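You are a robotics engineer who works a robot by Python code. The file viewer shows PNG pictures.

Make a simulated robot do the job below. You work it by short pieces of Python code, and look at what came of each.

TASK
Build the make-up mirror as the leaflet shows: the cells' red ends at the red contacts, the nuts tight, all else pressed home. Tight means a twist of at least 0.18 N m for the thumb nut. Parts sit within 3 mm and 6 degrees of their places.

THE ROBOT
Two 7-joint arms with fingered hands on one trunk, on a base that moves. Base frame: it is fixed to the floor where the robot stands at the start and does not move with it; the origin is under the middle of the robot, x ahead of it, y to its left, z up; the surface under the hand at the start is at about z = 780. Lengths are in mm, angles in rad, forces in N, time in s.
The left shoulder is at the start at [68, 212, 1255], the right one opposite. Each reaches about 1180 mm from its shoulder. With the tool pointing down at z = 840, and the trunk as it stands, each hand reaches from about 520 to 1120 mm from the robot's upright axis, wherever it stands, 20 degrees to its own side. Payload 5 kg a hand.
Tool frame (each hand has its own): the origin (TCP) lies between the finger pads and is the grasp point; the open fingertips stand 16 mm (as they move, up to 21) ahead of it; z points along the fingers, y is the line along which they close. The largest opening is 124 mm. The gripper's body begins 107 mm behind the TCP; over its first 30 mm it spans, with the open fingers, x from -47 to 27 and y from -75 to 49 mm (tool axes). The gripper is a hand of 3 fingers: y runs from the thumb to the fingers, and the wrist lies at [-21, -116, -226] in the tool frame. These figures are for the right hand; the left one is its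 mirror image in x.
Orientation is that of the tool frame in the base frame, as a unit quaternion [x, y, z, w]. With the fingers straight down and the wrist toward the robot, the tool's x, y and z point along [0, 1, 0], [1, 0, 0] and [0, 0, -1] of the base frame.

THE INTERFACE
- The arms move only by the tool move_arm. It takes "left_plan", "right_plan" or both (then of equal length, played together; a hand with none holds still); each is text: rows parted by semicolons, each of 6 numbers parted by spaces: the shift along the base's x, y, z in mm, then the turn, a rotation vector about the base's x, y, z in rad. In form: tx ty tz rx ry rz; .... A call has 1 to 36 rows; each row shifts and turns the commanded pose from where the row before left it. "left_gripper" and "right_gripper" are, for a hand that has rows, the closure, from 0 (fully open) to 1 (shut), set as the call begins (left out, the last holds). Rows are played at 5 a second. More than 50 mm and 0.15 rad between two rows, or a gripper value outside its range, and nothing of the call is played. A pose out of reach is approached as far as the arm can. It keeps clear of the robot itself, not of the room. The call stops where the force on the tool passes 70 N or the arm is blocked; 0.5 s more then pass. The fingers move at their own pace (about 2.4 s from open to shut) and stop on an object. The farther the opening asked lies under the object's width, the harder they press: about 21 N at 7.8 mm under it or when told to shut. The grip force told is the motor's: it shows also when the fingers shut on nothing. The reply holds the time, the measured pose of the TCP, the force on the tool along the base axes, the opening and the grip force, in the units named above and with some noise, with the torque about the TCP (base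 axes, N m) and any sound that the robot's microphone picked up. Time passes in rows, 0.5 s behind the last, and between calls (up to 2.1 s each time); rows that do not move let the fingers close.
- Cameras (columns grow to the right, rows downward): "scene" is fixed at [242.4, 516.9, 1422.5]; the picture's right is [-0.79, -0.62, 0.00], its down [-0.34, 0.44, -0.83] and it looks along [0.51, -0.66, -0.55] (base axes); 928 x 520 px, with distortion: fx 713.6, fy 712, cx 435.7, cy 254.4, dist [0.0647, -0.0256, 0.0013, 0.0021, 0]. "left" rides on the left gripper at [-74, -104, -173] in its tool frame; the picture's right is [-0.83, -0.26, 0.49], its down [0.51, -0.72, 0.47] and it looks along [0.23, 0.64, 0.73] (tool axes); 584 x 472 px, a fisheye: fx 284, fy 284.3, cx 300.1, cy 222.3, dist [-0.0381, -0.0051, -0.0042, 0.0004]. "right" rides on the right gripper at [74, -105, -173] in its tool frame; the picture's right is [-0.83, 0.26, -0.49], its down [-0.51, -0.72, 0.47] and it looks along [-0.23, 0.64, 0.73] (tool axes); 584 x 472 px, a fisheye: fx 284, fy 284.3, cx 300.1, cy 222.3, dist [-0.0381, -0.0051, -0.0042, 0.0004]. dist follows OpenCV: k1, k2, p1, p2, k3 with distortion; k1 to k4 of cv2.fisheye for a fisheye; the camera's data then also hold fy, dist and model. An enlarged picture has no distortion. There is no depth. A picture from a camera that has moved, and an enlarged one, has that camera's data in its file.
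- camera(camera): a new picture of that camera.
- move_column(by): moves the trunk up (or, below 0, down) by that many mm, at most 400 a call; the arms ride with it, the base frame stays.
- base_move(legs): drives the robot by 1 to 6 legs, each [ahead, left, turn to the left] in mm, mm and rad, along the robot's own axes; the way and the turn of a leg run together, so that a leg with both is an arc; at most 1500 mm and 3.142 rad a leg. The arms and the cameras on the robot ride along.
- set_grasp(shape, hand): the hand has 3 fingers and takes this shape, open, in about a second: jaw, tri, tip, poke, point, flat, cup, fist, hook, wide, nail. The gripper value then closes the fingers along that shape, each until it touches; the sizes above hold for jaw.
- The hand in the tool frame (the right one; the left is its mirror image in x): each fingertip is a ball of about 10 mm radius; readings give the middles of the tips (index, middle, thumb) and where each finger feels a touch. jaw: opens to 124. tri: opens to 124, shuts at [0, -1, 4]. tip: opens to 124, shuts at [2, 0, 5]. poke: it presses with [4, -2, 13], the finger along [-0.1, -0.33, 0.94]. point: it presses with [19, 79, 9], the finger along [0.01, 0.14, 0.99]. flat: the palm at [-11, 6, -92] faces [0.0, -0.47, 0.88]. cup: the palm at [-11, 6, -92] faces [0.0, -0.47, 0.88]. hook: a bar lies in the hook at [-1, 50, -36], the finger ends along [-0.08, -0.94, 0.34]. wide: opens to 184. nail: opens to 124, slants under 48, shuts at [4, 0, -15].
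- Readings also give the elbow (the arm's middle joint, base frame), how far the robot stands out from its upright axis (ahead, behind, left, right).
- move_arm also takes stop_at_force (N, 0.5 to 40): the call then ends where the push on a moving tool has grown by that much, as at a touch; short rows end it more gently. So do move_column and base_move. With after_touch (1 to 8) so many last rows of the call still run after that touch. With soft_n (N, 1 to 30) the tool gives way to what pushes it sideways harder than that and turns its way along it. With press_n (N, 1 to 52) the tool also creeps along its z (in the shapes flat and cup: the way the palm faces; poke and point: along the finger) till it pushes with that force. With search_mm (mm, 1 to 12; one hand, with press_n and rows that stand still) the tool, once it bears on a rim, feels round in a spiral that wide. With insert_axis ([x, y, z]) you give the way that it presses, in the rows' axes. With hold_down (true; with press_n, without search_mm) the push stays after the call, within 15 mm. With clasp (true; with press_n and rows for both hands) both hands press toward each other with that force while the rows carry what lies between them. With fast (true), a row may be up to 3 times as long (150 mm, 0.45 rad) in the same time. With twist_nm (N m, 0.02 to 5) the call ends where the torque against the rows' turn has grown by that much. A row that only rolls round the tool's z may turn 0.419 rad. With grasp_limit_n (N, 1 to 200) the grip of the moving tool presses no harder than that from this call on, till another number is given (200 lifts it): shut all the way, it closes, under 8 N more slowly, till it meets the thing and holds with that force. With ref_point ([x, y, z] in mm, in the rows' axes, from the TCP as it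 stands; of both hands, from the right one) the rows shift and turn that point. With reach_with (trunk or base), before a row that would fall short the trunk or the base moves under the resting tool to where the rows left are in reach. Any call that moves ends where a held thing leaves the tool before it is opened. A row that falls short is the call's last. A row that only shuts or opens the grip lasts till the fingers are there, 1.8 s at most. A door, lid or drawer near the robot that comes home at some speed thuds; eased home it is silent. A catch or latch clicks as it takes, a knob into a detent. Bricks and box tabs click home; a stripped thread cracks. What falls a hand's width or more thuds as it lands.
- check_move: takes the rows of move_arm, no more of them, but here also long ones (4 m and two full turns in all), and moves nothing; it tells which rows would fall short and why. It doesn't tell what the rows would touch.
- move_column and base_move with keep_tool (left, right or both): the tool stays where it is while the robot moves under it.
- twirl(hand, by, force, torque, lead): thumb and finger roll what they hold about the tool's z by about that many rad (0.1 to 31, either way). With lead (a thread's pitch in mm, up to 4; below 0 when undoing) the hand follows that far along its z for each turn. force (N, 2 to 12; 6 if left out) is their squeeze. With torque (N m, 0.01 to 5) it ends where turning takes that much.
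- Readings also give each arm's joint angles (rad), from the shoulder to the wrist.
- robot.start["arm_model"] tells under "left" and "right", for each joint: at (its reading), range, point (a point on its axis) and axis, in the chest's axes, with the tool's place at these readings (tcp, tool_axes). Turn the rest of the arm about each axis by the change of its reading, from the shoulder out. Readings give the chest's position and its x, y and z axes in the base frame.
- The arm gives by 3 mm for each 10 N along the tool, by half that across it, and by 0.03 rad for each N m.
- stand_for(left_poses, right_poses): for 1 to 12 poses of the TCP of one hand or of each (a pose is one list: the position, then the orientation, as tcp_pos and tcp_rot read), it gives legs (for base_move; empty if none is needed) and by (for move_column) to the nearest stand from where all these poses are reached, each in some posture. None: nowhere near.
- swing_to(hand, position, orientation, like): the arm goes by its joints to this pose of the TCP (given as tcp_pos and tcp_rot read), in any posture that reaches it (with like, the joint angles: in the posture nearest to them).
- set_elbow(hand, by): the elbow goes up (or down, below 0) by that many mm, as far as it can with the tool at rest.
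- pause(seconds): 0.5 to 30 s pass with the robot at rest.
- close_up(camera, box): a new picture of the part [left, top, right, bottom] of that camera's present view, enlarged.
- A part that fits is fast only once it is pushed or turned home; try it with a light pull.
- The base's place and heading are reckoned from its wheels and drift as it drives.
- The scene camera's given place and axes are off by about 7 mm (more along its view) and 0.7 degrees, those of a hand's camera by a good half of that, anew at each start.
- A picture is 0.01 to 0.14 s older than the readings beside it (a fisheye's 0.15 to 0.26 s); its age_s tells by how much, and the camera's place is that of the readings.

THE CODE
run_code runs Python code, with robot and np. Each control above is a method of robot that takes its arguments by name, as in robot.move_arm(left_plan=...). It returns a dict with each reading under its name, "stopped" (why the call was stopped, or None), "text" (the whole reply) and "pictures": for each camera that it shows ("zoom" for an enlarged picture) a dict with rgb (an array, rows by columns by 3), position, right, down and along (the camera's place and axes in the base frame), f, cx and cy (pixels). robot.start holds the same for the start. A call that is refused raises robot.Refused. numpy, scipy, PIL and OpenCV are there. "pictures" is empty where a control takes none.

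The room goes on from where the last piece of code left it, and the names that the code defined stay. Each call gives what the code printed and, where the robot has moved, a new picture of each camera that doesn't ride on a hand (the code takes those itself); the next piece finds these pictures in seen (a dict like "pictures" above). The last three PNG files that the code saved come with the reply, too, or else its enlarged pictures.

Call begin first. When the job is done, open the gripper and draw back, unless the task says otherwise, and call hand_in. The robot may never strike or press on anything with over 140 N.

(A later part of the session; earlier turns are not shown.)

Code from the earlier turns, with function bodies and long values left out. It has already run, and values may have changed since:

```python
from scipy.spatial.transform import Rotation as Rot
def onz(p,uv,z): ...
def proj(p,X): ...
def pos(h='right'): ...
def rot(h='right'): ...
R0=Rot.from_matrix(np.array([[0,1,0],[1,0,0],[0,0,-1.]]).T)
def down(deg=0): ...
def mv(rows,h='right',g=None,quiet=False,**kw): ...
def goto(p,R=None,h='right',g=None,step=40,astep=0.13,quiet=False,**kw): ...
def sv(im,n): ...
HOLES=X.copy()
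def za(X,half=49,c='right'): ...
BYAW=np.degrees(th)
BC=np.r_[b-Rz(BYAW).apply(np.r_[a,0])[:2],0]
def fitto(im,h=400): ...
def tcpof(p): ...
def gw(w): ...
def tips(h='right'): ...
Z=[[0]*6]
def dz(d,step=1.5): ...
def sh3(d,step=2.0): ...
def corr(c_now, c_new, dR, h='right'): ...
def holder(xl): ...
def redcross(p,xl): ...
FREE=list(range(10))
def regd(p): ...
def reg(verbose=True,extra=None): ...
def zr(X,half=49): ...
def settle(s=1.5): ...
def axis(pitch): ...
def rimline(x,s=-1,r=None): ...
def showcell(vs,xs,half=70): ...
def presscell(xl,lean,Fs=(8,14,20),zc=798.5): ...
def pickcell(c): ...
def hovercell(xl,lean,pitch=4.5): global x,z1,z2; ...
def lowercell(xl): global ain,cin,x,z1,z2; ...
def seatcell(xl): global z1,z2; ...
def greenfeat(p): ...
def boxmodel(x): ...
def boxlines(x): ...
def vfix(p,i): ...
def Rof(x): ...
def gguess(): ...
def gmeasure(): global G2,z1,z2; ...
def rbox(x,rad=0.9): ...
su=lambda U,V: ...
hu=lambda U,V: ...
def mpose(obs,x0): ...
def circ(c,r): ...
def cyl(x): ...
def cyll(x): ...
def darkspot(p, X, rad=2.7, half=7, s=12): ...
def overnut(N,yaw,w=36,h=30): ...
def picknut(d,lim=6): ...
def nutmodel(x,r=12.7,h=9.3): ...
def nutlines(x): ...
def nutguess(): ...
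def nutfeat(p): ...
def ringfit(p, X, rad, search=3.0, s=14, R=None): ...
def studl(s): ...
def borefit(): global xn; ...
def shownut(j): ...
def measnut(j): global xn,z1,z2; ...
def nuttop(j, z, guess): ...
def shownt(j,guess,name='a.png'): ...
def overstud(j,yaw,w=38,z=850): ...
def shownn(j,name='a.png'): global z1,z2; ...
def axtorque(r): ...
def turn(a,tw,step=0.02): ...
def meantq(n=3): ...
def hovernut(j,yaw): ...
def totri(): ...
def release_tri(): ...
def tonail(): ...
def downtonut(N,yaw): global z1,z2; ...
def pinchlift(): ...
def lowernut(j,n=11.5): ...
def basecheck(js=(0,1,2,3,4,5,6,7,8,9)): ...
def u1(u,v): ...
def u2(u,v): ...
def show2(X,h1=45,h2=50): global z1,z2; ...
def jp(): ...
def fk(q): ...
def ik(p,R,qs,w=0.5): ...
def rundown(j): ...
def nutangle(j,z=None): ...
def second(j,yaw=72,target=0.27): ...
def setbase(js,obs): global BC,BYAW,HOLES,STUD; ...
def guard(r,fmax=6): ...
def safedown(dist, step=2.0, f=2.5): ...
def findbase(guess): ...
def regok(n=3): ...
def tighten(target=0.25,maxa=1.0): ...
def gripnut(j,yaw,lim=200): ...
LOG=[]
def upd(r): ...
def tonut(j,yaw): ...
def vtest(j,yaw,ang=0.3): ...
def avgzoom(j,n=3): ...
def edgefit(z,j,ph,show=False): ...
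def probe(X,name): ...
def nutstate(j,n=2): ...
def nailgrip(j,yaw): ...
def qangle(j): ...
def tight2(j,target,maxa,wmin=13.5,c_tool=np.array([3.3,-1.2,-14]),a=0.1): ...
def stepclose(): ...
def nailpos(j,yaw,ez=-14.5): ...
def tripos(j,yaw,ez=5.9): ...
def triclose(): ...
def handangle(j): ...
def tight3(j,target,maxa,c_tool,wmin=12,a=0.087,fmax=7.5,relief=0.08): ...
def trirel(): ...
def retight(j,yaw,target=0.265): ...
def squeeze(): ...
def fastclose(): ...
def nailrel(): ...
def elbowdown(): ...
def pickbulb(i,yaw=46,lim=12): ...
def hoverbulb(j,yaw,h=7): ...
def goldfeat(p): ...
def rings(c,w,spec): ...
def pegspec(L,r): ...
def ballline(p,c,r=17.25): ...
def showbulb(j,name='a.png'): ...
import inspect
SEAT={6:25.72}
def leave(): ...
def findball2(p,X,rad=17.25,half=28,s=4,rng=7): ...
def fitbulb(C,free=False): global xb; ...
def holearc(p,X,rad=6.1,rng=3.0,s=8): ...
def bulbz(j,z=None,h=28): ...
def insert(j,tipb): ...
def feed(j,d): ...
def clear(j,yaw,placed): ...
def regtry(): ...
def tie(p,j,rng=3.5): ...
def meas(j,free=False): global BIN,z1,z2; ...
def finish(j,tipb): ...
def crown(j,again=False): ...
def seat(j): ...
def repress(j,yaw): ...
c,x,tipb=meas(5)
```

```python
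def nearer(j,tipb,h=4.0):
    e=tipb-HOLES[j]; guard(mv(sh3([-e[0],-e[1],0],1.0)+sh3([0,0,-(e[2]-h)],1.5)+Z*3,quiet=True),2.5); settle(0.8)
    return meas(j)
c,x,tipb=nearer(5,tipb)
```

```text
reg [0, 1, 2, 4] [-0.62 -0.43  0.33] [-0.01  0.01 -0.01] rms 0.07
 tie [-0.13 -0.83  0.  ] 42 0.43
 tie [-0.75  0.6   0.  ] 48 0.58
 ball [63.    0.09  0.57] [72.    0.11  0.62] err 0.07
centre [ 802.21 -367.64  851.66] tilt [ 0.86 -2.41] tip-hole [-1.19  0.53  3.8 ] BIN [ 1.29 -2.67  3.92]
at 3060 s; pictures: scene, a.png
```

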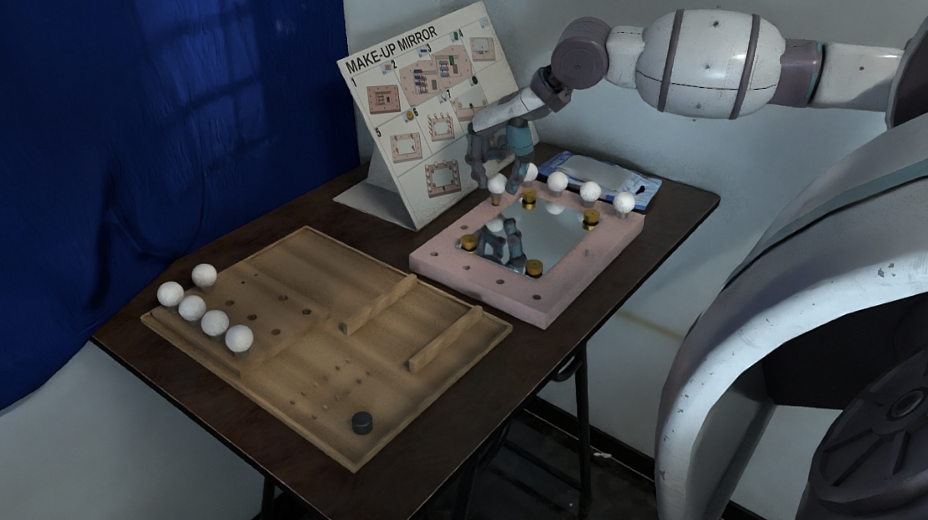

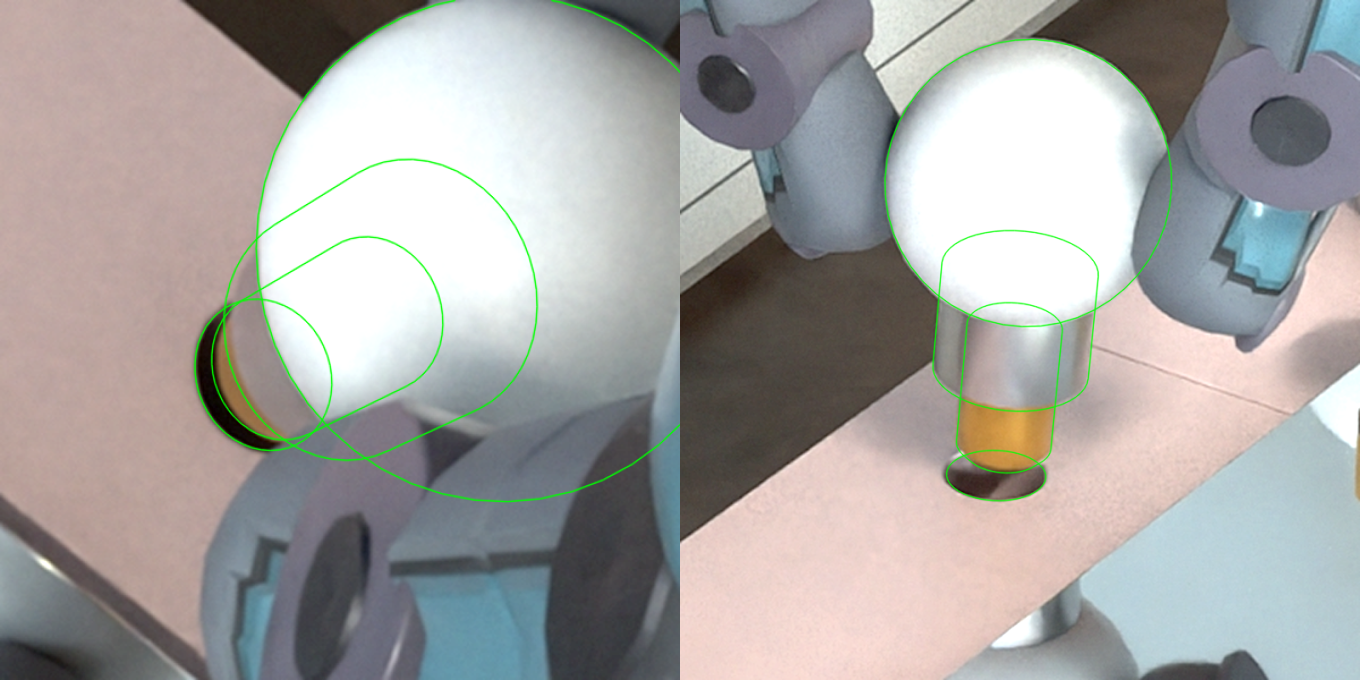

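```python
finish(5,tipb)
```

```text
t=3064.2 [ 806.1 -367.9  849.9] rv [ 0.1  0.1 12.2] F [0.4, -0.9, -0.3] M [0.01, -0.03, 0.02] w 26.8 gf 12.1 touch [[1.6, 15.6, 2.5], None, [-0.2, -19.0, 4.3]]
    >> stopped in row 3 (right hand): the force on the tool changed by as much as was asked
bulb over hole [-2.23 -1.4  37.72] [92.    0.13  0.78]
Traceback (most recent call last):
  File "code229", line 1, in <module>
    finish(5,tipb)
    ~~~~~~^^^^^^^^
  File "code225", line 2, in finish
    d=insert(j,tipb); assert d[2]<36.2,'not in'
                             ^^^^^^^^^
AssertionError: not in
at 3064 s; pictures: scene, b.png
```

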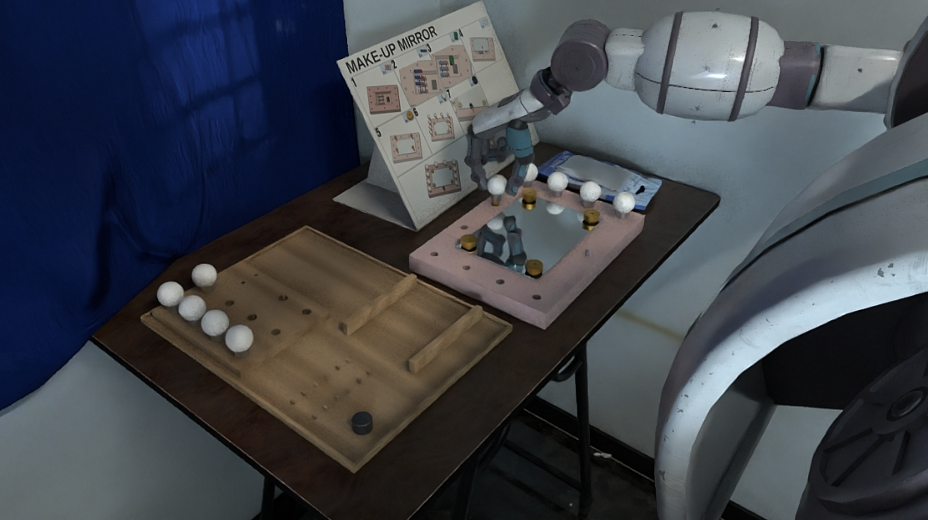

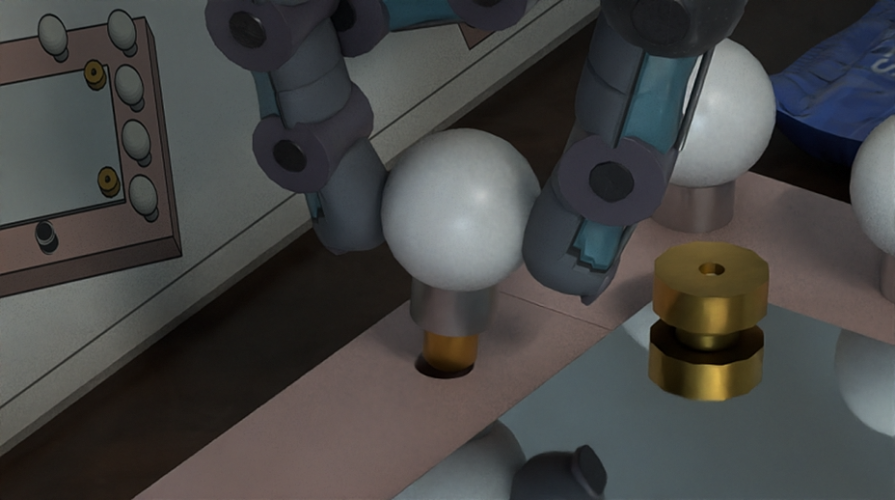

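```python
guard(mv(dz(2,1)+sh3([1.4,0.5,0],0.7)+Z*3,quiet=True),3); settle(0.8)
c,x,tipb=meas(5)
```

```text
reg [0, 1, 2, 4] [0.02 0.23 0.44] [-0. -0.  0.] rms 0.09
 tie [-0.03 -0.82  0.  ] 42 0.46
 tie [-0.79  0.59  0.  ] 49 0.49
 ball [62.    0.08  0.55] [75.    0.11  0.62] err 0.05
centre [ 805.81 -367.37  850.23] tilt [ 0.51 -2.58] tip-hole [2.53 0.57 2.36] BIN [ 0.56 -2.3   4.45]
at 3067 s; pictures: scene, a.png
```

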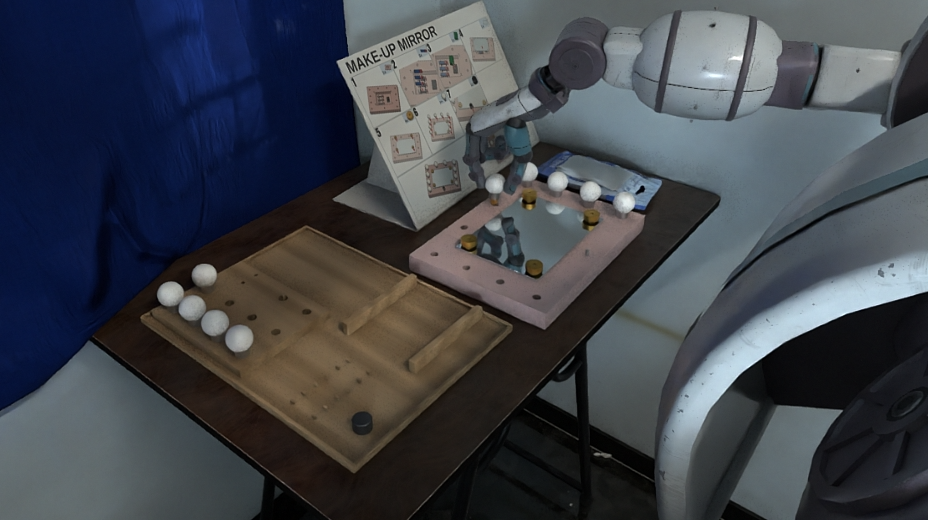

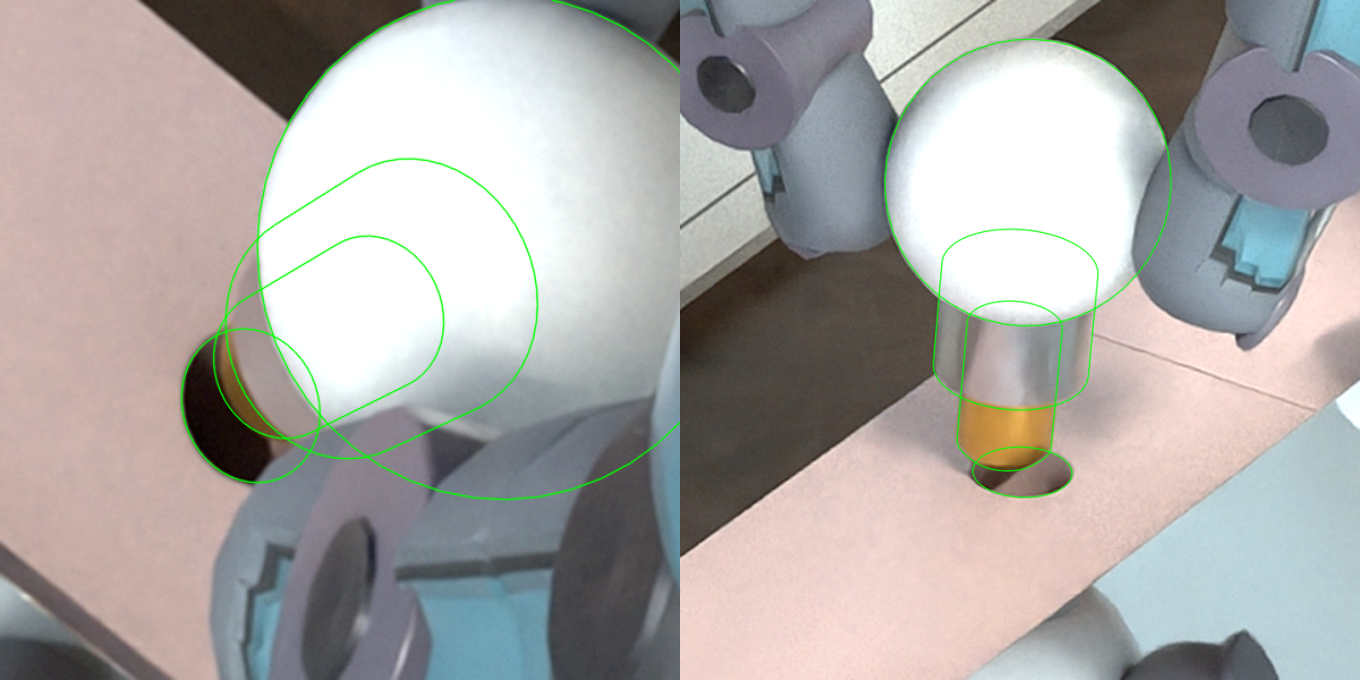

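```python
guard(mv(sh3([-0.5,-0.5,0]),quiet=True),3)
safedown(9,3.0,2.5)
d,b,z=bulbz(5,h=33); print(d.round(2),np.round(b,2)); sv(fitto(z['rgb'],500),'b.png')
```

```text
t=3069.1 [ 808.5 -367.4  848.7] rv [ 0.1  0.1 12.2] F [-0.8, 0.0, 0.5] M [0.0, 0.05, -0.02] w 26.8 gf 11.7 touch [[1.9, 15.2, 4.3], None, [0.4, -18.1, 3.1]]
    >> stopped in row 5 (right hand): the force on the tool changed by as much as was asked
[-0.76 -0.48 36.25] [96.    0.12  0.81]
at 3069 s; pictures: scene, b.png
```

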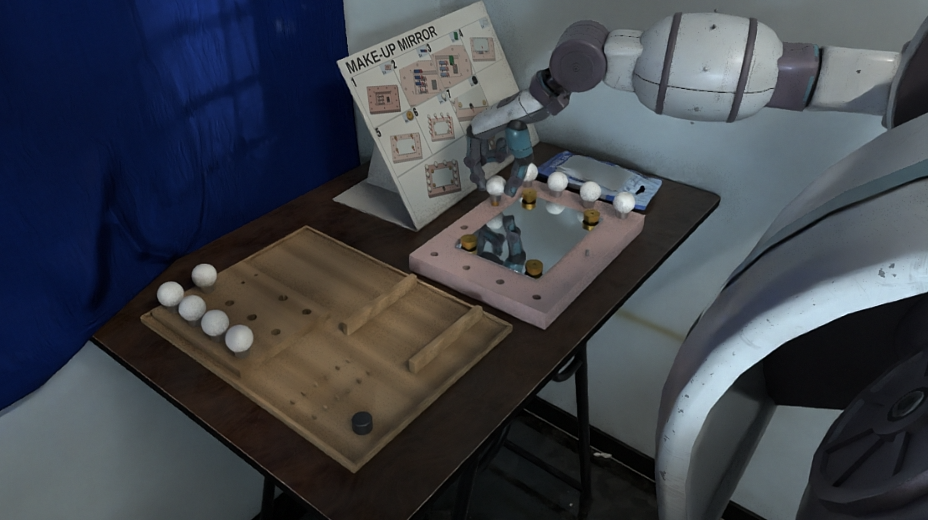

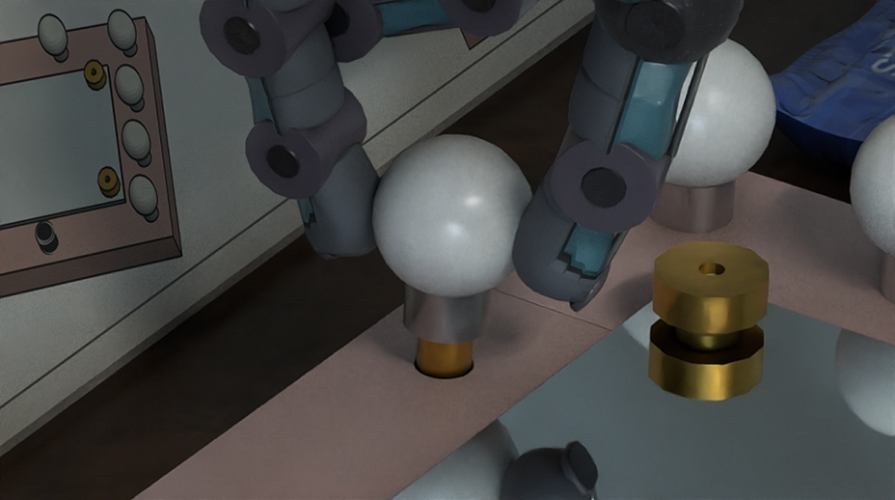

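```python
def finish2(j,d):
    for k in range(2):
        d=feed(j,d)
        if d[2]<33.2: break
    assert d[2]<33.5 and np.hypot(*d[:2])<1.8,'not deep'
    d=seat(j); assert d[2]<27.2; jp(); leave()
def finish(j,tipb):
    d=insert(j,tipb); assert d[2]<36.6,'not in'
    finish2(j,d)
finish2(5,d)
```

```text
t=3071.3 [ 806.1 -367.2  847.3] rv [ 0.1  0.1 12.2] F [-0.5, -0.1, 3.7] M [0.0, 0.02, -0.02] w 27.5 gf 12.2 touch [[1.5, 15.3, 2.8], None, [0.3, -18.6, 3.4]]
bulb over hole [-1.23 -0.78 33.94] [99.    0.11  0.83]
t=3073.2 [ 808.  -366.6  844.5] rv [ 0.   0.2 12.2] F [-2.1, -0.7, 4.4] M [-0.01, 0.07, -0.01] w 27.4 gf 12.5 touch [[2.8, 15.4, 4.0], None, [0.2, -19.1, 2.7]]
bulb over hole [-0.82 -0.52 32.46] [98.    0.11  0.82]
free ball [-0.1 -0.1 32.6] [69.    0.11  0.62] mid [ 1.8 -4.4  4.4] e [  3.3  -0.2 -37.7]
t=3088.6 [ 812.1 -368.1  872.9] rv [ 0.1  0.1 12.2] F [0.0, -0.3, 1.5] M [0.0, 0.02, 0.02] w 0.3 gf 12.1 touch None
    >> stopped in row 5 (right hand): the force on the tool changed by as much as was asked
t=3090.1 [ 810.8 -368.7  871.4] rv [ 0.1  0.1 12.2] F [-0.7, 0.1, 5.8] M [0.0, 0.06, 0.0] w 0.3 gf 5.1 touch None
   SOUND 3091.7 heard: snap
t=3091.7 [ 812.3 -368.   865.5] rv [-0.2  0.  12.1] F [-0.9, 0.2, 11.4] M [-0.01, 0.16, 0.0] w 0.3 gf 5.2 touch None
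    >> heard: snap
t=3093.1 [ 812.2 -367.5  865.3] rv [-0.2  0.  12.1] F [-2.7, 0.3, 14.5] M [-0.04, 0.19, 0.0] w 0.3 gf 4.5 touch None
SEATED 5 [ 0.08  0.05 26.02] [94.    0.12  0.75] [(3091.7, 'heard: snap')]
[0.85, 1.182, -0.442, 1.738, 1.14, -0.974, 0.129] [274.4, -520.0, 1087.0]
t=3096.5 [ 811.6 -367.8  876.5] rv [-0.1  0.1 12.1] F [-0.4, 0.2, 0.2] M [0.03, -0.01, 0.02] w 0.3 gf 11.8 touch None
[0.977, 1.049, -0.522, 2.066, 1.063, -1.204, 0.211] [322.7, -487.8, 1049.9]
at 3100 s; pictures: scene, b.png
```

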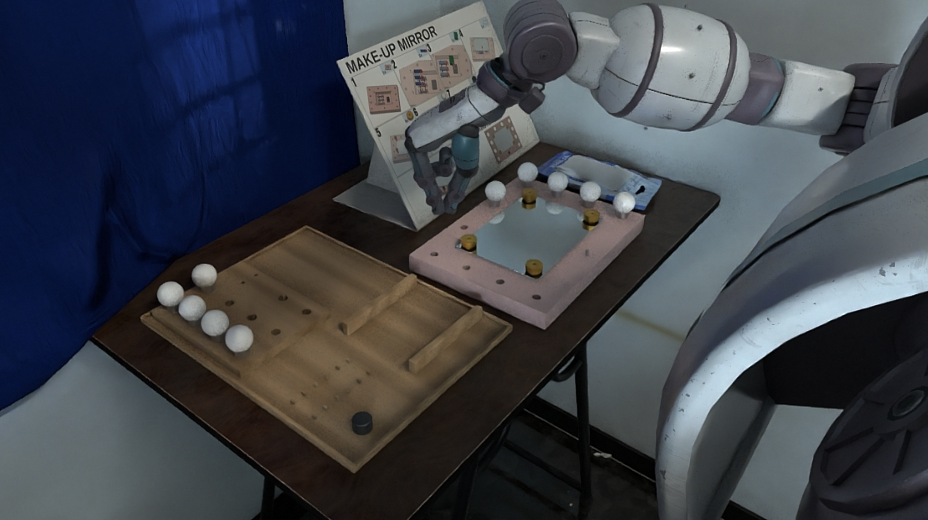

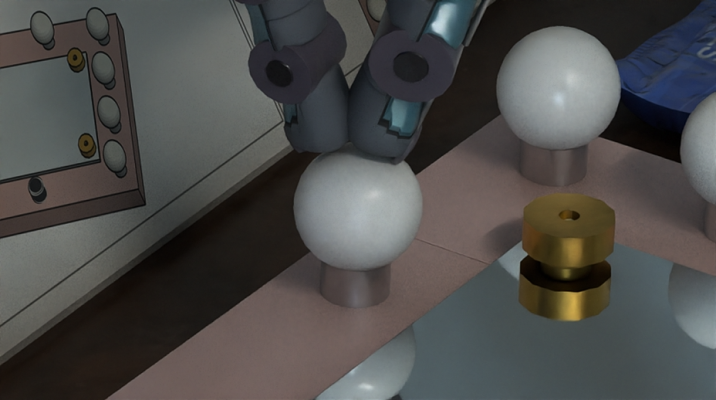

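```python
def crown(j,again=False):
    d,b,z=bulbz(j,h=26 if again else 31); hz=HOLES[j][2]+d[2]; assert 25<d[2]<35 and np.hypot(*d[:2])<2.5,d
    X=np.r_[HOLES[j][:2],hz]; z=za(X,55)
    a=findball2(z,X); Xb=onz(z,proj(z,a[0]),hz); p,Rr=tcpof(z)
    t=tips(); mid=(t[0]+t[2])/2; mid[1]=0.5*mid[1]-0.8; e=Xb-(p+Rr.apply(mid-[0,1.0,0])); print('free ball',d.round(1),np.round(a[1:],2),'mid',mid.round(1),'e',e.round(1))
    assert np.hypot(*e[:2])<6 and a[1]>35 and -50<e[2]<-30
    guard(mv(sh3([e[0],e[1],e[2]+31.5],2)+Z*2,quiet=True),3)
    safedown(9,3.0,2.5); z0=pos()[2]; n0=len(LOG)
    for F in ((7,) if again else (7,14,17)):
        r=mv(Z*7,press_n=F,insert_axis=[0,0,-1])
        assert pos()[2]>z0-12 and np.hypot(*r['right_ft_force'][:2])<5,'slid'
        if len(LOG)>n0: break
    r=mv(Z*6,press_n=15,insert_axis=[0,0,-1])
    guard(mv(dz(11,2)+Z*2,quiet=True),4)
    d,b,z=bulbz(j,h=26); print('SEATED',j,d.round(2),np.round(b,2),LOG[n0:]); sv(fitto(z['rgb'],400),'b.png'); SEAT[j]=d[2]
    if j in FREE: FREE.remove(j)
    return d
pickbulb(7)
hoverbulb(4,48,h=6); jp()
c,x,tipb=meas(4)
```

```text
ball [1014.8   67.4  825.3] [17.16  0.09  0.86] d [  0.4   0.7 -27.4]
t=3116.8 [1015.3   68.5  828.5] rv [ 0.1  0.1 46.2] F [-0.4, -1.1, 0.9] M [0.0, 0.01, 0.02] w 26.5 gf 12.0 touch [[1.7, 15.3, 4.2], None, [-0.2, -19.3, 5.4]]
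t=3120.1 [1014.7   68.6  848.5] rv [ 0.1  0.1 46.2] F [0.8, 0.9, -0.4] M [-0.01, -0.01, -0.03] w 26.8 gf 11.2 touch [[3.3, 14.6, 3.9], None, [0.7, -19.1, 4.2]]
t=3122.1 [1015.5   68.7  901.1] rv [ 0.1  0.1 46.2] F [0.6, 0.0, -0.7] M [0.01, 0.02, 0.01] w 26.8 gf 11.9 touch [[2.5, 14.3, 4.2], None, [1.3, -18.4, 4.5]]
t=3132.4 [ 806.8 -280.8  854.4] rv [ 0.3 -0.4 48.3] F [-0.3, 0.1, 0.2] M [-0.03, 0.02, -0.01] w 26.9 gf 12.2 touch [[3.3, 14.5, 4.1], None, [1.5, -19.2, 4.9]]
[0.958, 1.061, -0.503, 1.669, 1.477, -1.107, -0.583] [319.4, -491.3, 1049.6]
reg [0, 1, 2, 3] [-0.18  0.38  0.24] [-0.01  0.01 -0.02] rms 0.10
 tie [ 0.48 -0.81  0.  ] 41 0.52
 tie [-0.67  0.46  0.  ] 45 0.52
 ball [71.    0.1   0.63] [69.    0.1   0.57] err 0.02
centre [ 803.57 -281.18  851.89] tilt [ 4.23 -4.78] tip-hole [ 1.84 -0.41  4.21] BIN [ 2.4  -2.7   4.21]
at 3132 s; pictures: scene, a.png
```

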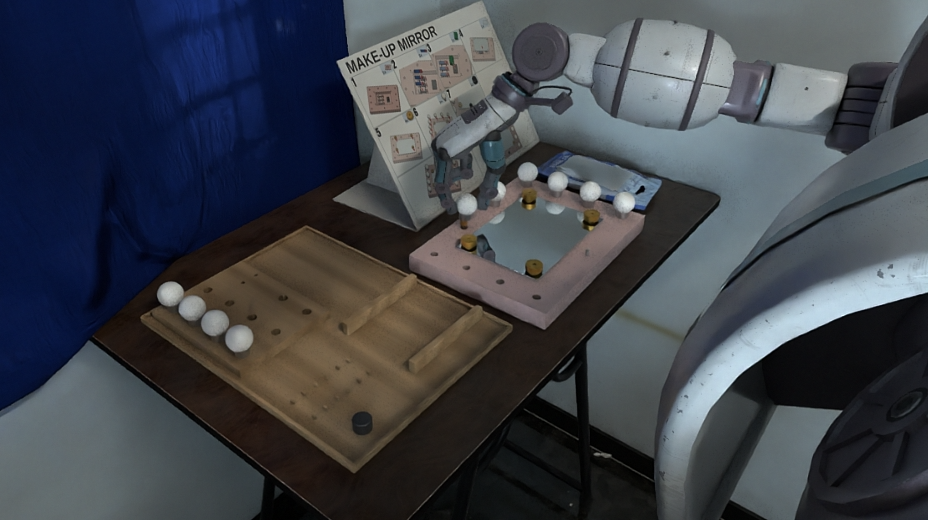

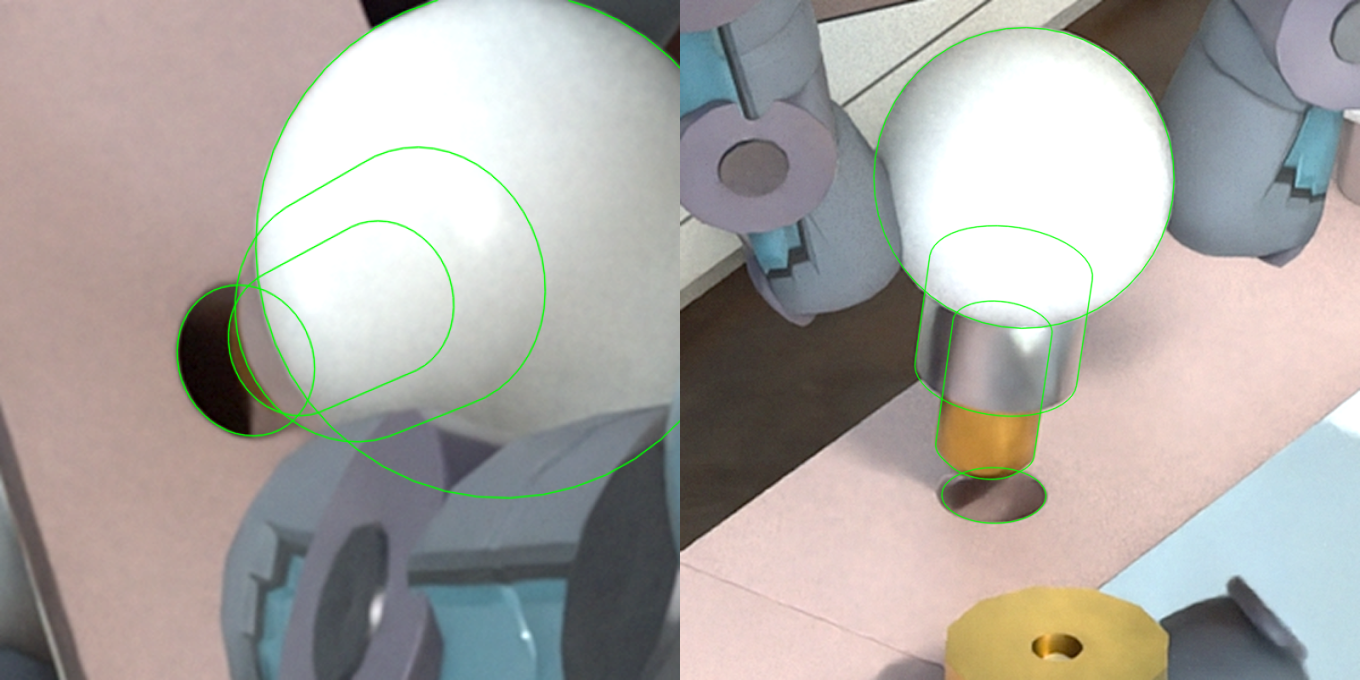

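```python
def upright(j,x,tipb,h=4.5):
    dR=Rot.from_rotvec(-np.radians([x[0],x[1],0]))
    guard(mv(corr(tipb,HOLES[j]+[0,0,h+3],dR)+Z*2+dz(-3,1.5)+Z*2,quiet=True),2.5); settle(1.0)
    return meas(j)
c,x,tipb=upright(4,x,tipb)
```

```text
reg [0, 1, 2, 3] [ 0.26 -0.68  0.5 ] [-0.01 -0.02  0.03] rms 0.18
 tie [ 0.34 -0.65  0.  ] 47 0.52
 tie [-0.7   0.47  0.  ] 42 0.48
 ball [72.    0.09  0.62] [73.    0.11  0.6 ] err 0.04
centre [ 806.23 -278.11  852.69] tilt [0.82 0.52] tip-hole [0.98 0.4  5.04] BIN [ 2.14 -3.    3.86]
at 3135 s; pictures: scene, a.png
```

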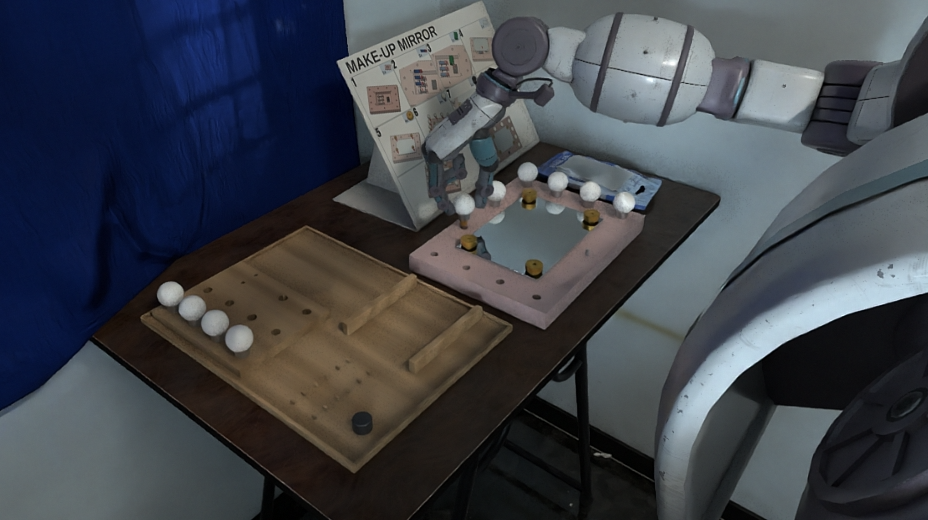

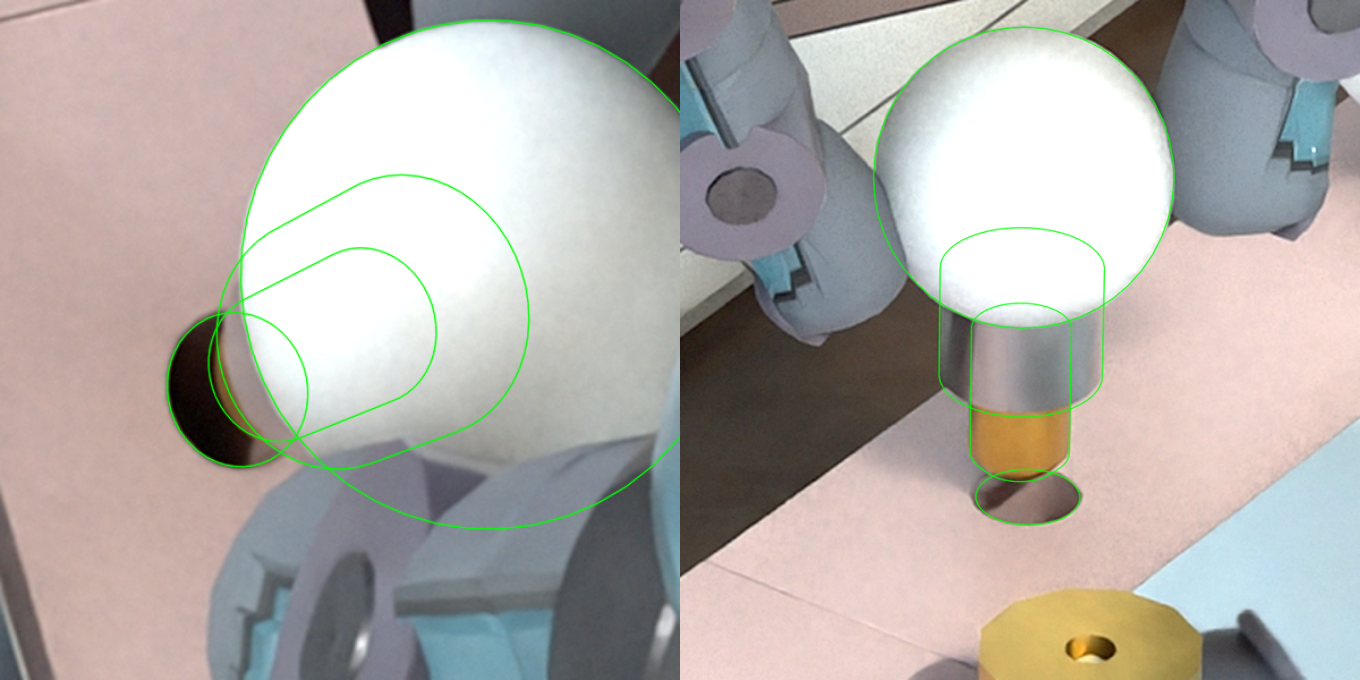

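```python
def seat(j):
    r=guard(mv(dz(0.8)+Z*4,g=gw(44),quiet=True),5)
    r=guard(mv(dz(10,2)+dz(884-pos()[2]-10,5)+Z*1,quiet=True),4)
    e=np.degrees((rot()*R0.inv()).as_rotvec())
    if np.hypot(*e[:2])>1.0:
        v=rot().apply([0,1,0]); guard(goto(pos(),down(np.degrees(np.arctan2(v[1],v[0]))),astep=0.04,quiet=True),4)
    r=guard(mv(Z*6,g=1.0,grasp_limit_n=12,quiet=True),4); settle(0.5)
    return crown(j)
finish(4,tipb)
```

```text
t=3140.5 [ 808.7 -277.8  845.1] rv [-1.7  6.  48.1] F [0.8, 0.7, 3.4] M [0.02, 0.01, 0.01] w 26.8 gf 12.3 touch [[1.2, 15.2, 3.5], None, [1.1, -19.0, 5.0]]
bulb over hole [-0.31 -0.21 32.84] [98.    0.13  0.84]
t=3142.2 [ 809.1 -277.9  844.8] rv [-1.7  6.  48.1] F [-0.5, -0.1, 4.0] M [-0.01, -0.01, -0.03] w 26.8 gf 11.7 touch [[2.0, 15.5, 3.7], None, [0.8, -18.4, 4.6]]
bulb over hole [-0.14 -0.1  32.63] [94.    0.13  0.82]
free ball [-0.2 -0.1 33. ] [96.    0.11  0.77] mid [ 2.4 -0.5  4. ] e [ -0.7  -3.6 -37.9]
t=3157.7 [ 807.8 -282.9  873.4] rv [-0.4 -0.1 48.2] F [-0.4, 0.3, 1.8] M [-0.03, 0.0, -0.01] w 0.0 gf 6.1 touch None
    >> stopped in row 4 (right hand): the force on the tool changed by as much as was asked
t=3159.2 [ 808.3 -281.5  871.9] rv [-0.3 -0.3 48.1] F [0.4, 0.7, 6.3] M [0.05, -0.04, 0.01] w 0.0 gf 4.9 touch None
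t=3161.0 [ 808.7 -283.   870.7] rv [-0.3 -0.6 48.1] F [0.4, 2.5, 14.5] M [0.15, -0.08, 0.04] w 0.0 gf 4.7 touch [[2.1, 7.9, 11.6], None, None]
t=3162.9 [ 810.2 -281.4  868.3] rv [-0.2 -0.7 48.1] F [0.6, 2.0, 16.2] M [0.12, -0.08, -0.01] w 0.0 gf 5.0 touch [[2.0, 8.5, 10.7], None, None]
t=3164.2 [ 810.4 -281.5  868.2] rv [-0.3 -0.7 48.2] F [0.6, 1.8, 15.7] M [0.16, -0.09, 0.02] w 0.0 gf 5.2 touch [[1.6, 8.0, 11.9], None, None]
SEATED 4 [ 0.42  0.3  30.9 ] [99.    0.11  0.8 ] []
Traceback (most recent call last):
  File "code235", line 9, in <module>
    finish(4,tipb)
    ~~~~~~^^^^^^^^
  File "code232", line 9, in finish
    finish2(j,d)
    ~~~~~~~^^^^^
  File "code232", line 6, in finish2
    d=seat(j); assert d[2]<27.2; jp(); leave()
                      ^^^^^^^^^
AssertionError
at 3166 s; pictures: scene, b.png
```

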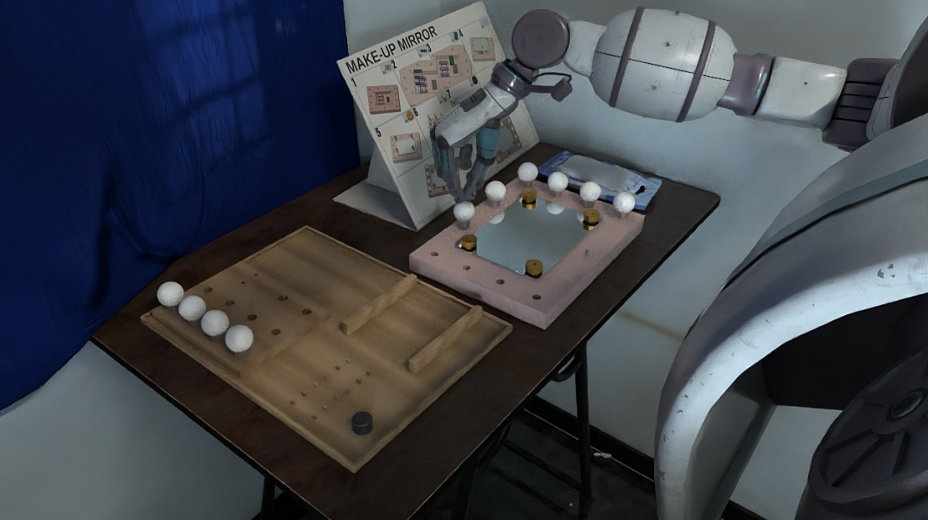

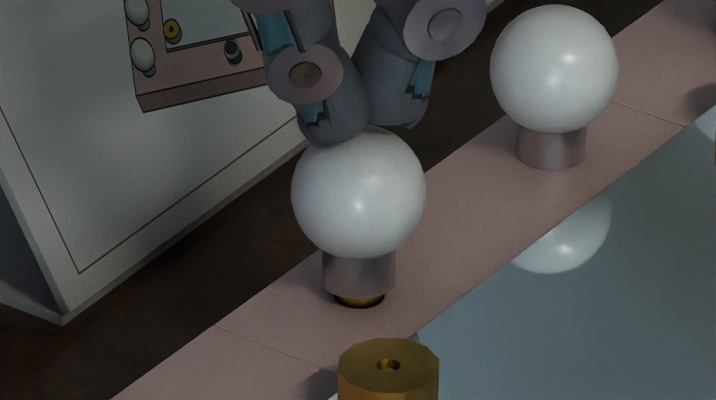

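```python
u=rot().apply([0,1,0])
guard(mv(sh3([3.5*u[0],3.5*u[1],-3],1.5)+Z*2,quiet=True),3)
safedown(9,3.0,2.5); z0=pos()[2]; n0=len(LOG)
for F in (7,14,18):
    r=mv(Z*7,press_n=F,insert_axis=[0,0,-1])
    assert pos()[2]>z0-12 and np.hypot(*r['right_ft_force'][:2])<5,'slid'
    if len(LOG)>n0: break
d,b,z=bulbz(4,h=28); print(d); sv(fitto(z['rgb'],500),'b.png')
```

```text
t=3167.6 [ 810.9 -279.3  870.6] rv [-0.3  0.2 48.2] F [-0.4, -1.4, 4.7] M [-0.04, 0.08, 0.04] w 0.0 gf 5.2 touch None
Traceback (most recent call last):
  File "code236", line 2, in <module>
    guard(mv(sh3([3.5*u[0],3.5*u[1],-3],1.5)+Z*2,quiet=True),3)
    ~~~~~^^^^^^^^^^^^^^^^^^^^^^^^^^^^^^^^^^^^^^^^^^^^^^^^^^^^^^
  File "code158", line 4, in guard
    brief(r); raise RuntimeError('guard: F=%.1f'%F)
              ^^^^^^^^^^^^^^^^^^^^^^^^^^^^^^^^^^^^^
RuntimeError: guard: F=4.9
at 3168 s; pictures: scene
```

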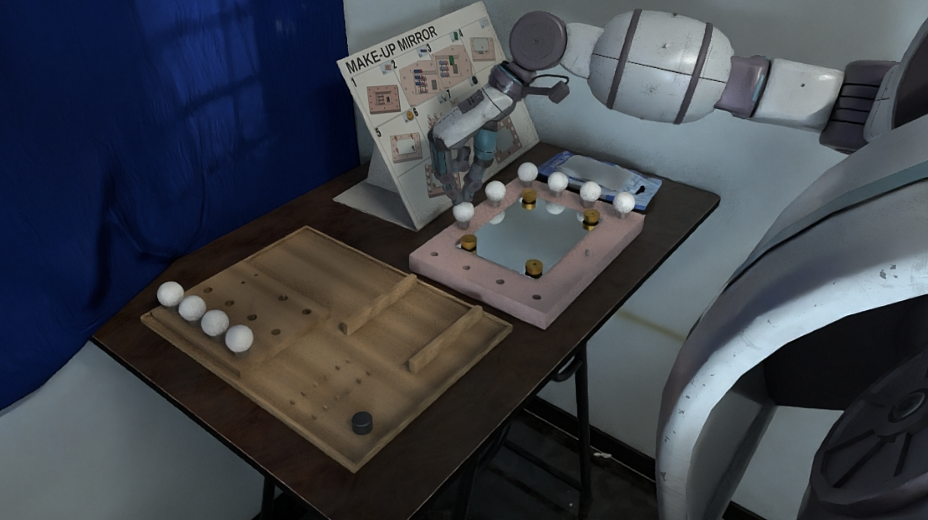

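```python
mv(sh3([-1.3*u[0],-1.3*u[1],0],0.7)+Z*2)
z0=pos()[2]; n0=len(LOG)
for F in (8,14,18):
    r=mv(Z*7,press_n=F,insert_axis=[0,0,-1])
    assert pos()[2]>z0-12 and np.hypot(*r['right_ft_force'][:2])<5,'slid'
    if len(LOG)>n0: break
d,b,z=bulbz(4,h=28); print(d); sv(fitto(z['rgb'],500),'b.png')
```

```text
t=3168.5 [ 811.7 -279.7  870.6] rv [-0.4 -0.1 48.1] F [0.0, 0.3, 3.6] M [-0.01, 0.03, -0.03] w 0.0 gf 5.4 touch None
t=3170.1 [ 810.  -280.4  870. ] rv [-0.5  0.  48.1] F [-1.2, -0.8, 8.3] M [-0.02, 0.06, -0.02] w 0.0 gf 5.4 touch None
   SOUND 3172.0 heard: snap
t=3172.0 [ 809.9 -280.   866. ] rv [-0.5  0.  48.1] F [-3.3, -0.8, 14.4] M [-0.07, 0.14, 0.0] w 0.0 gf 4.7 touch [None, None, [2.0, -6.3, 12.4]]
    >> heard: snap
[ 0.48  0.33 26.67]
at 3172 s; pictures: scene, b.png
```

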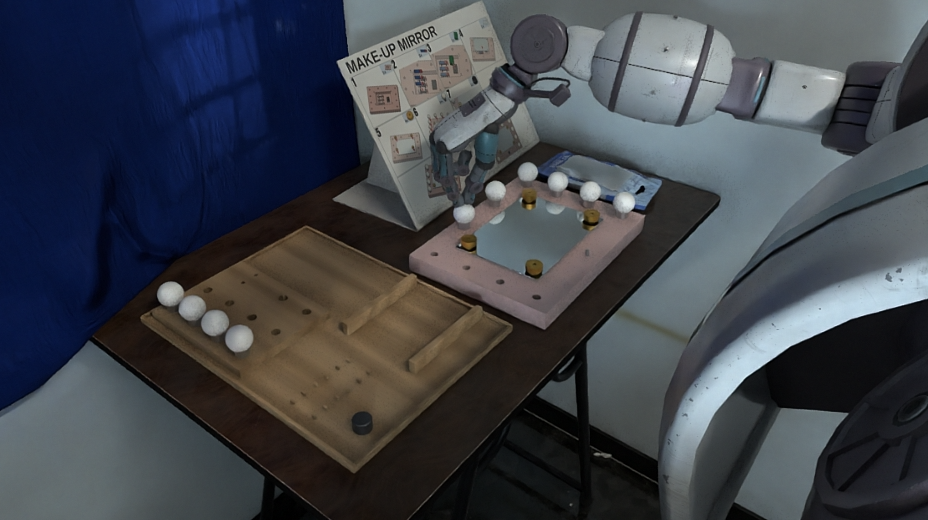

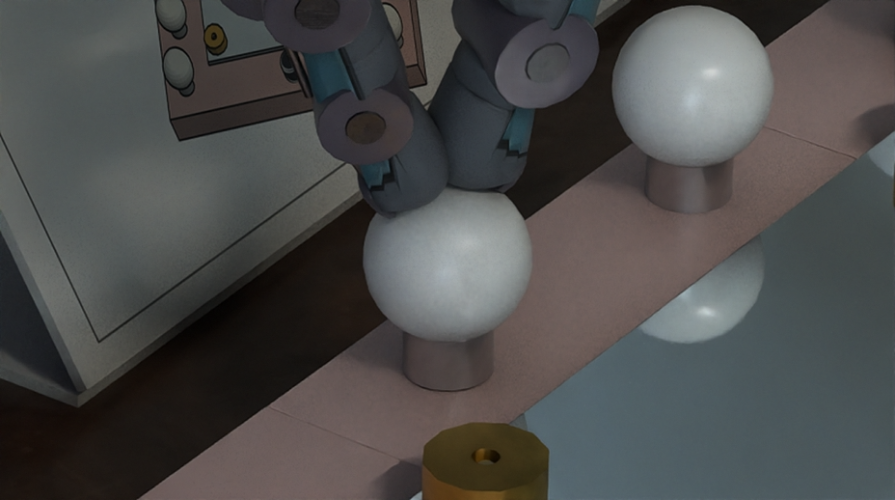

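```python
r=mv(sh3([-1.5,-0.3,0],0.5)+Z*5,press_n=16,insert_axis=[0,0,-1])
guard(mv(dz(12,2)+Z*2,quiet=True),4)
d,b,z=bulbz(4,h=26); print(d); sv(fitto(z['rgb'],500),'b.png'); SEAT[4]=d[2]
leave()
```

```text
t=3173.9 [ 808.3 -279.7  867.1] rv [-0.4 -0.3 48.2] F [-1.8, -0.3, 16.0] M [-0.05, 0.11, 0.0] w 0.0 gf 4.7 touch [None, None, [0.1, -5.4, 11.8]]
[-0.01 -0.01 26.08]
t=3177.2 [ 808.5 -279.7  879.6] rv [-0.3 -0.1 48.1] F [-0.2, -0.3, 0.8] M [-0.03, 0.02, 0.0] w 0.0 gf 12.5 touch None
[1.007, 1.038, -0.515, 1.977, 1.311, -1.203, -0.197] [333.5, -485.6, 1049.5]
at 3180 s; pictures: scene, b.png
```

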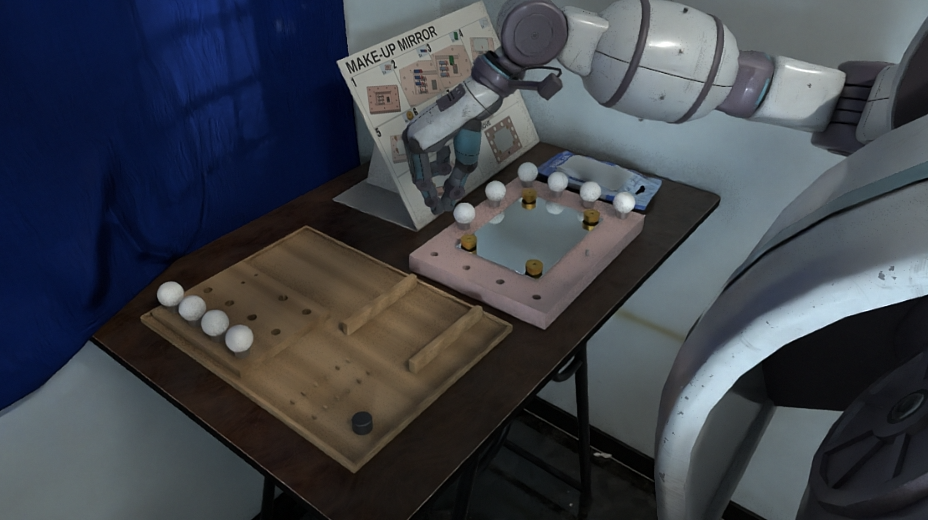

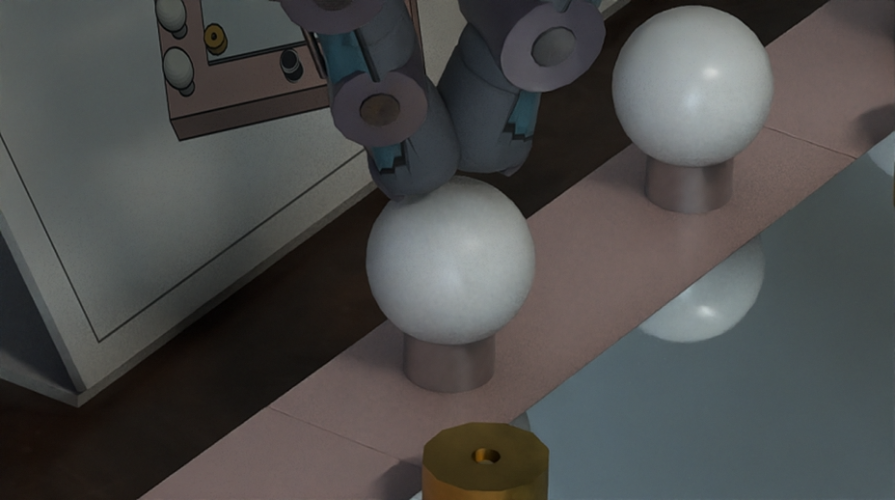

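```python
def crown(j,again=False):
    d,b,z=bulbz(j,h=26 if again else 31); hz=HOLES[j][2]+d[2]; assert 25<d[2]<35 and np.hypot(*d[:2])<2.5,d
    X=np.r_[HOLES[j][:2],hz]; z=za(X,55)
    a=findball2(z,X); Xb=onz(z,proj(z,a[0]),hz); p,Rr=tcpof(z)
    t=tips(); mid=(t[0]+t[2])/2; print('mid',mid.round(1)); mid[1]=0.25*(mid[1]-1.5)-0.75*3.2; mid[0]=1.7; e=Xb-(p+Rr.apply(mid)); print('free ball',d.round(1),np.round(a[1:],2),'e',e.round(1))
    assert np.hypot(*e[:2])<7 and a[1]>35 and -50<e[2]<-30
    guard(mv(sh3([e[0],e[1],e[2]+31.5],2)+Z*2,quiet=True),3)
    safedown(9,3.0,2.5); z0=pos()[2]; n0=len(LOG); rows=Z*7
    def relief(r):
        f=np.array(r['right_ft_force'][:2]); s=np.clip(0.55*f,-1.6,1.6) if np.hypot(*f)>1.0 else 0*f
        return [[s[0]/3,s[1]/3,0,0,0,0]]*3+Z*4
    for F in ((7,) if again else (7,13,16,18)):
        r=mv(rows,press_n=F,insert_axis=[0,0,-1]); rows=relief(r)
        assert pos()[2]>z0-12 and np.hypot(*r['right_ft_force'][:2])<5,'slid'
        if len(LOG)>n0: break
    r=mv(rows,press_n=15,insert_axis=[0,0,-1])
    guard(mv(dz(12,2)+Z*2,quiet=True),4)
    d,b,z=bulbz(j,h=26); print('SEATED',j,d.round(2),np.round(b,2),LOG[n0:]); sv(fitto(z['rgb'],400),'b.png'); SEAT[j]=d[2]
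    if j in FREE: FREE.remove(j)
    return d
z=findbase(np.r_[BC[:2],BYAW]); print(np.array(HOLES)[:4])
pickbulb(0)
hoverbulb(2,12,h=6); jp()
c,x,tipb=meas(2)
```

```text
holes [0, 2]
[[ 796.98 -188.26  809.91]
 [ 737.18 -188.37  809.91]
 [ 677.35 -188.39  809.91]
 [ 617.8  -188.54  809.91]]
ball [865.2 127.5 825.3] [17.13  0.1   0.86] d [ -3.3   0.  -31.1]
t=3194.8 [868.  128.8 829.2] rv [ 0.2  0.2 46.1] F [0.2, -0.1, -0.1] M [-0.01, 0.0, -0.03] w 27.5 gf 11.9 touch [[1.6, 16.8, 6.3], None, [-0.5, -17.0, 5.3]]
t=3198.0 [866.8 128.9 851.1] rv [ 0.2  0.2 46.1] F [0.0, -0.7, -0.3] M [-0.02, 0.01, 0.02] w 27.6 gf 12.2 touch [[1.5, 17.1, 4.7], None, [-0.2, -17.3, 5.4]]
t=3199.9 [866.6 127.8 905.1] rv [ 0.2  0.2 46.1] F [-0.1, 0.5, -0.9] M [0.01, 0.0, 0.02] w 28.6 gf 11.7 touch [[1.8, 17.4, 4.5], None, [1.4, -16.4, 6.0]]
t=3208.5 [ 679.8 -187.8  854.4] rv [-0.1  0.1 12. ] F [0.5, 0.1, -0.3] M [-0.02, 0.0, 0.01] w 28.7 gf 12.2 touch [[1.9, 15.8, 4.0], None, [1.2, -18.1, 5.0]]
[0.621, 1.187, -0.426, 2.248, 0.754, -1.091, 0.651] [232.8, -520.7, 1069.7]
reg: too few 1
 tie [-0.64 -1.29  0.  ] 48 0.53
 tie [-0.38 -0.01  0.  ] 50 0.57
 ball [71.    0.09  0.57] [54.    0.1   0.47] err 0.03
centre [ 677.58 -189.68  849.2 ] tilt [ 0.88 -3.04] tip-hole [ 2.24 -0.71  1.35] BIN [ 1.42 -1.83  5.  ]
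at 3208 s; pictures: scene, a.png
```

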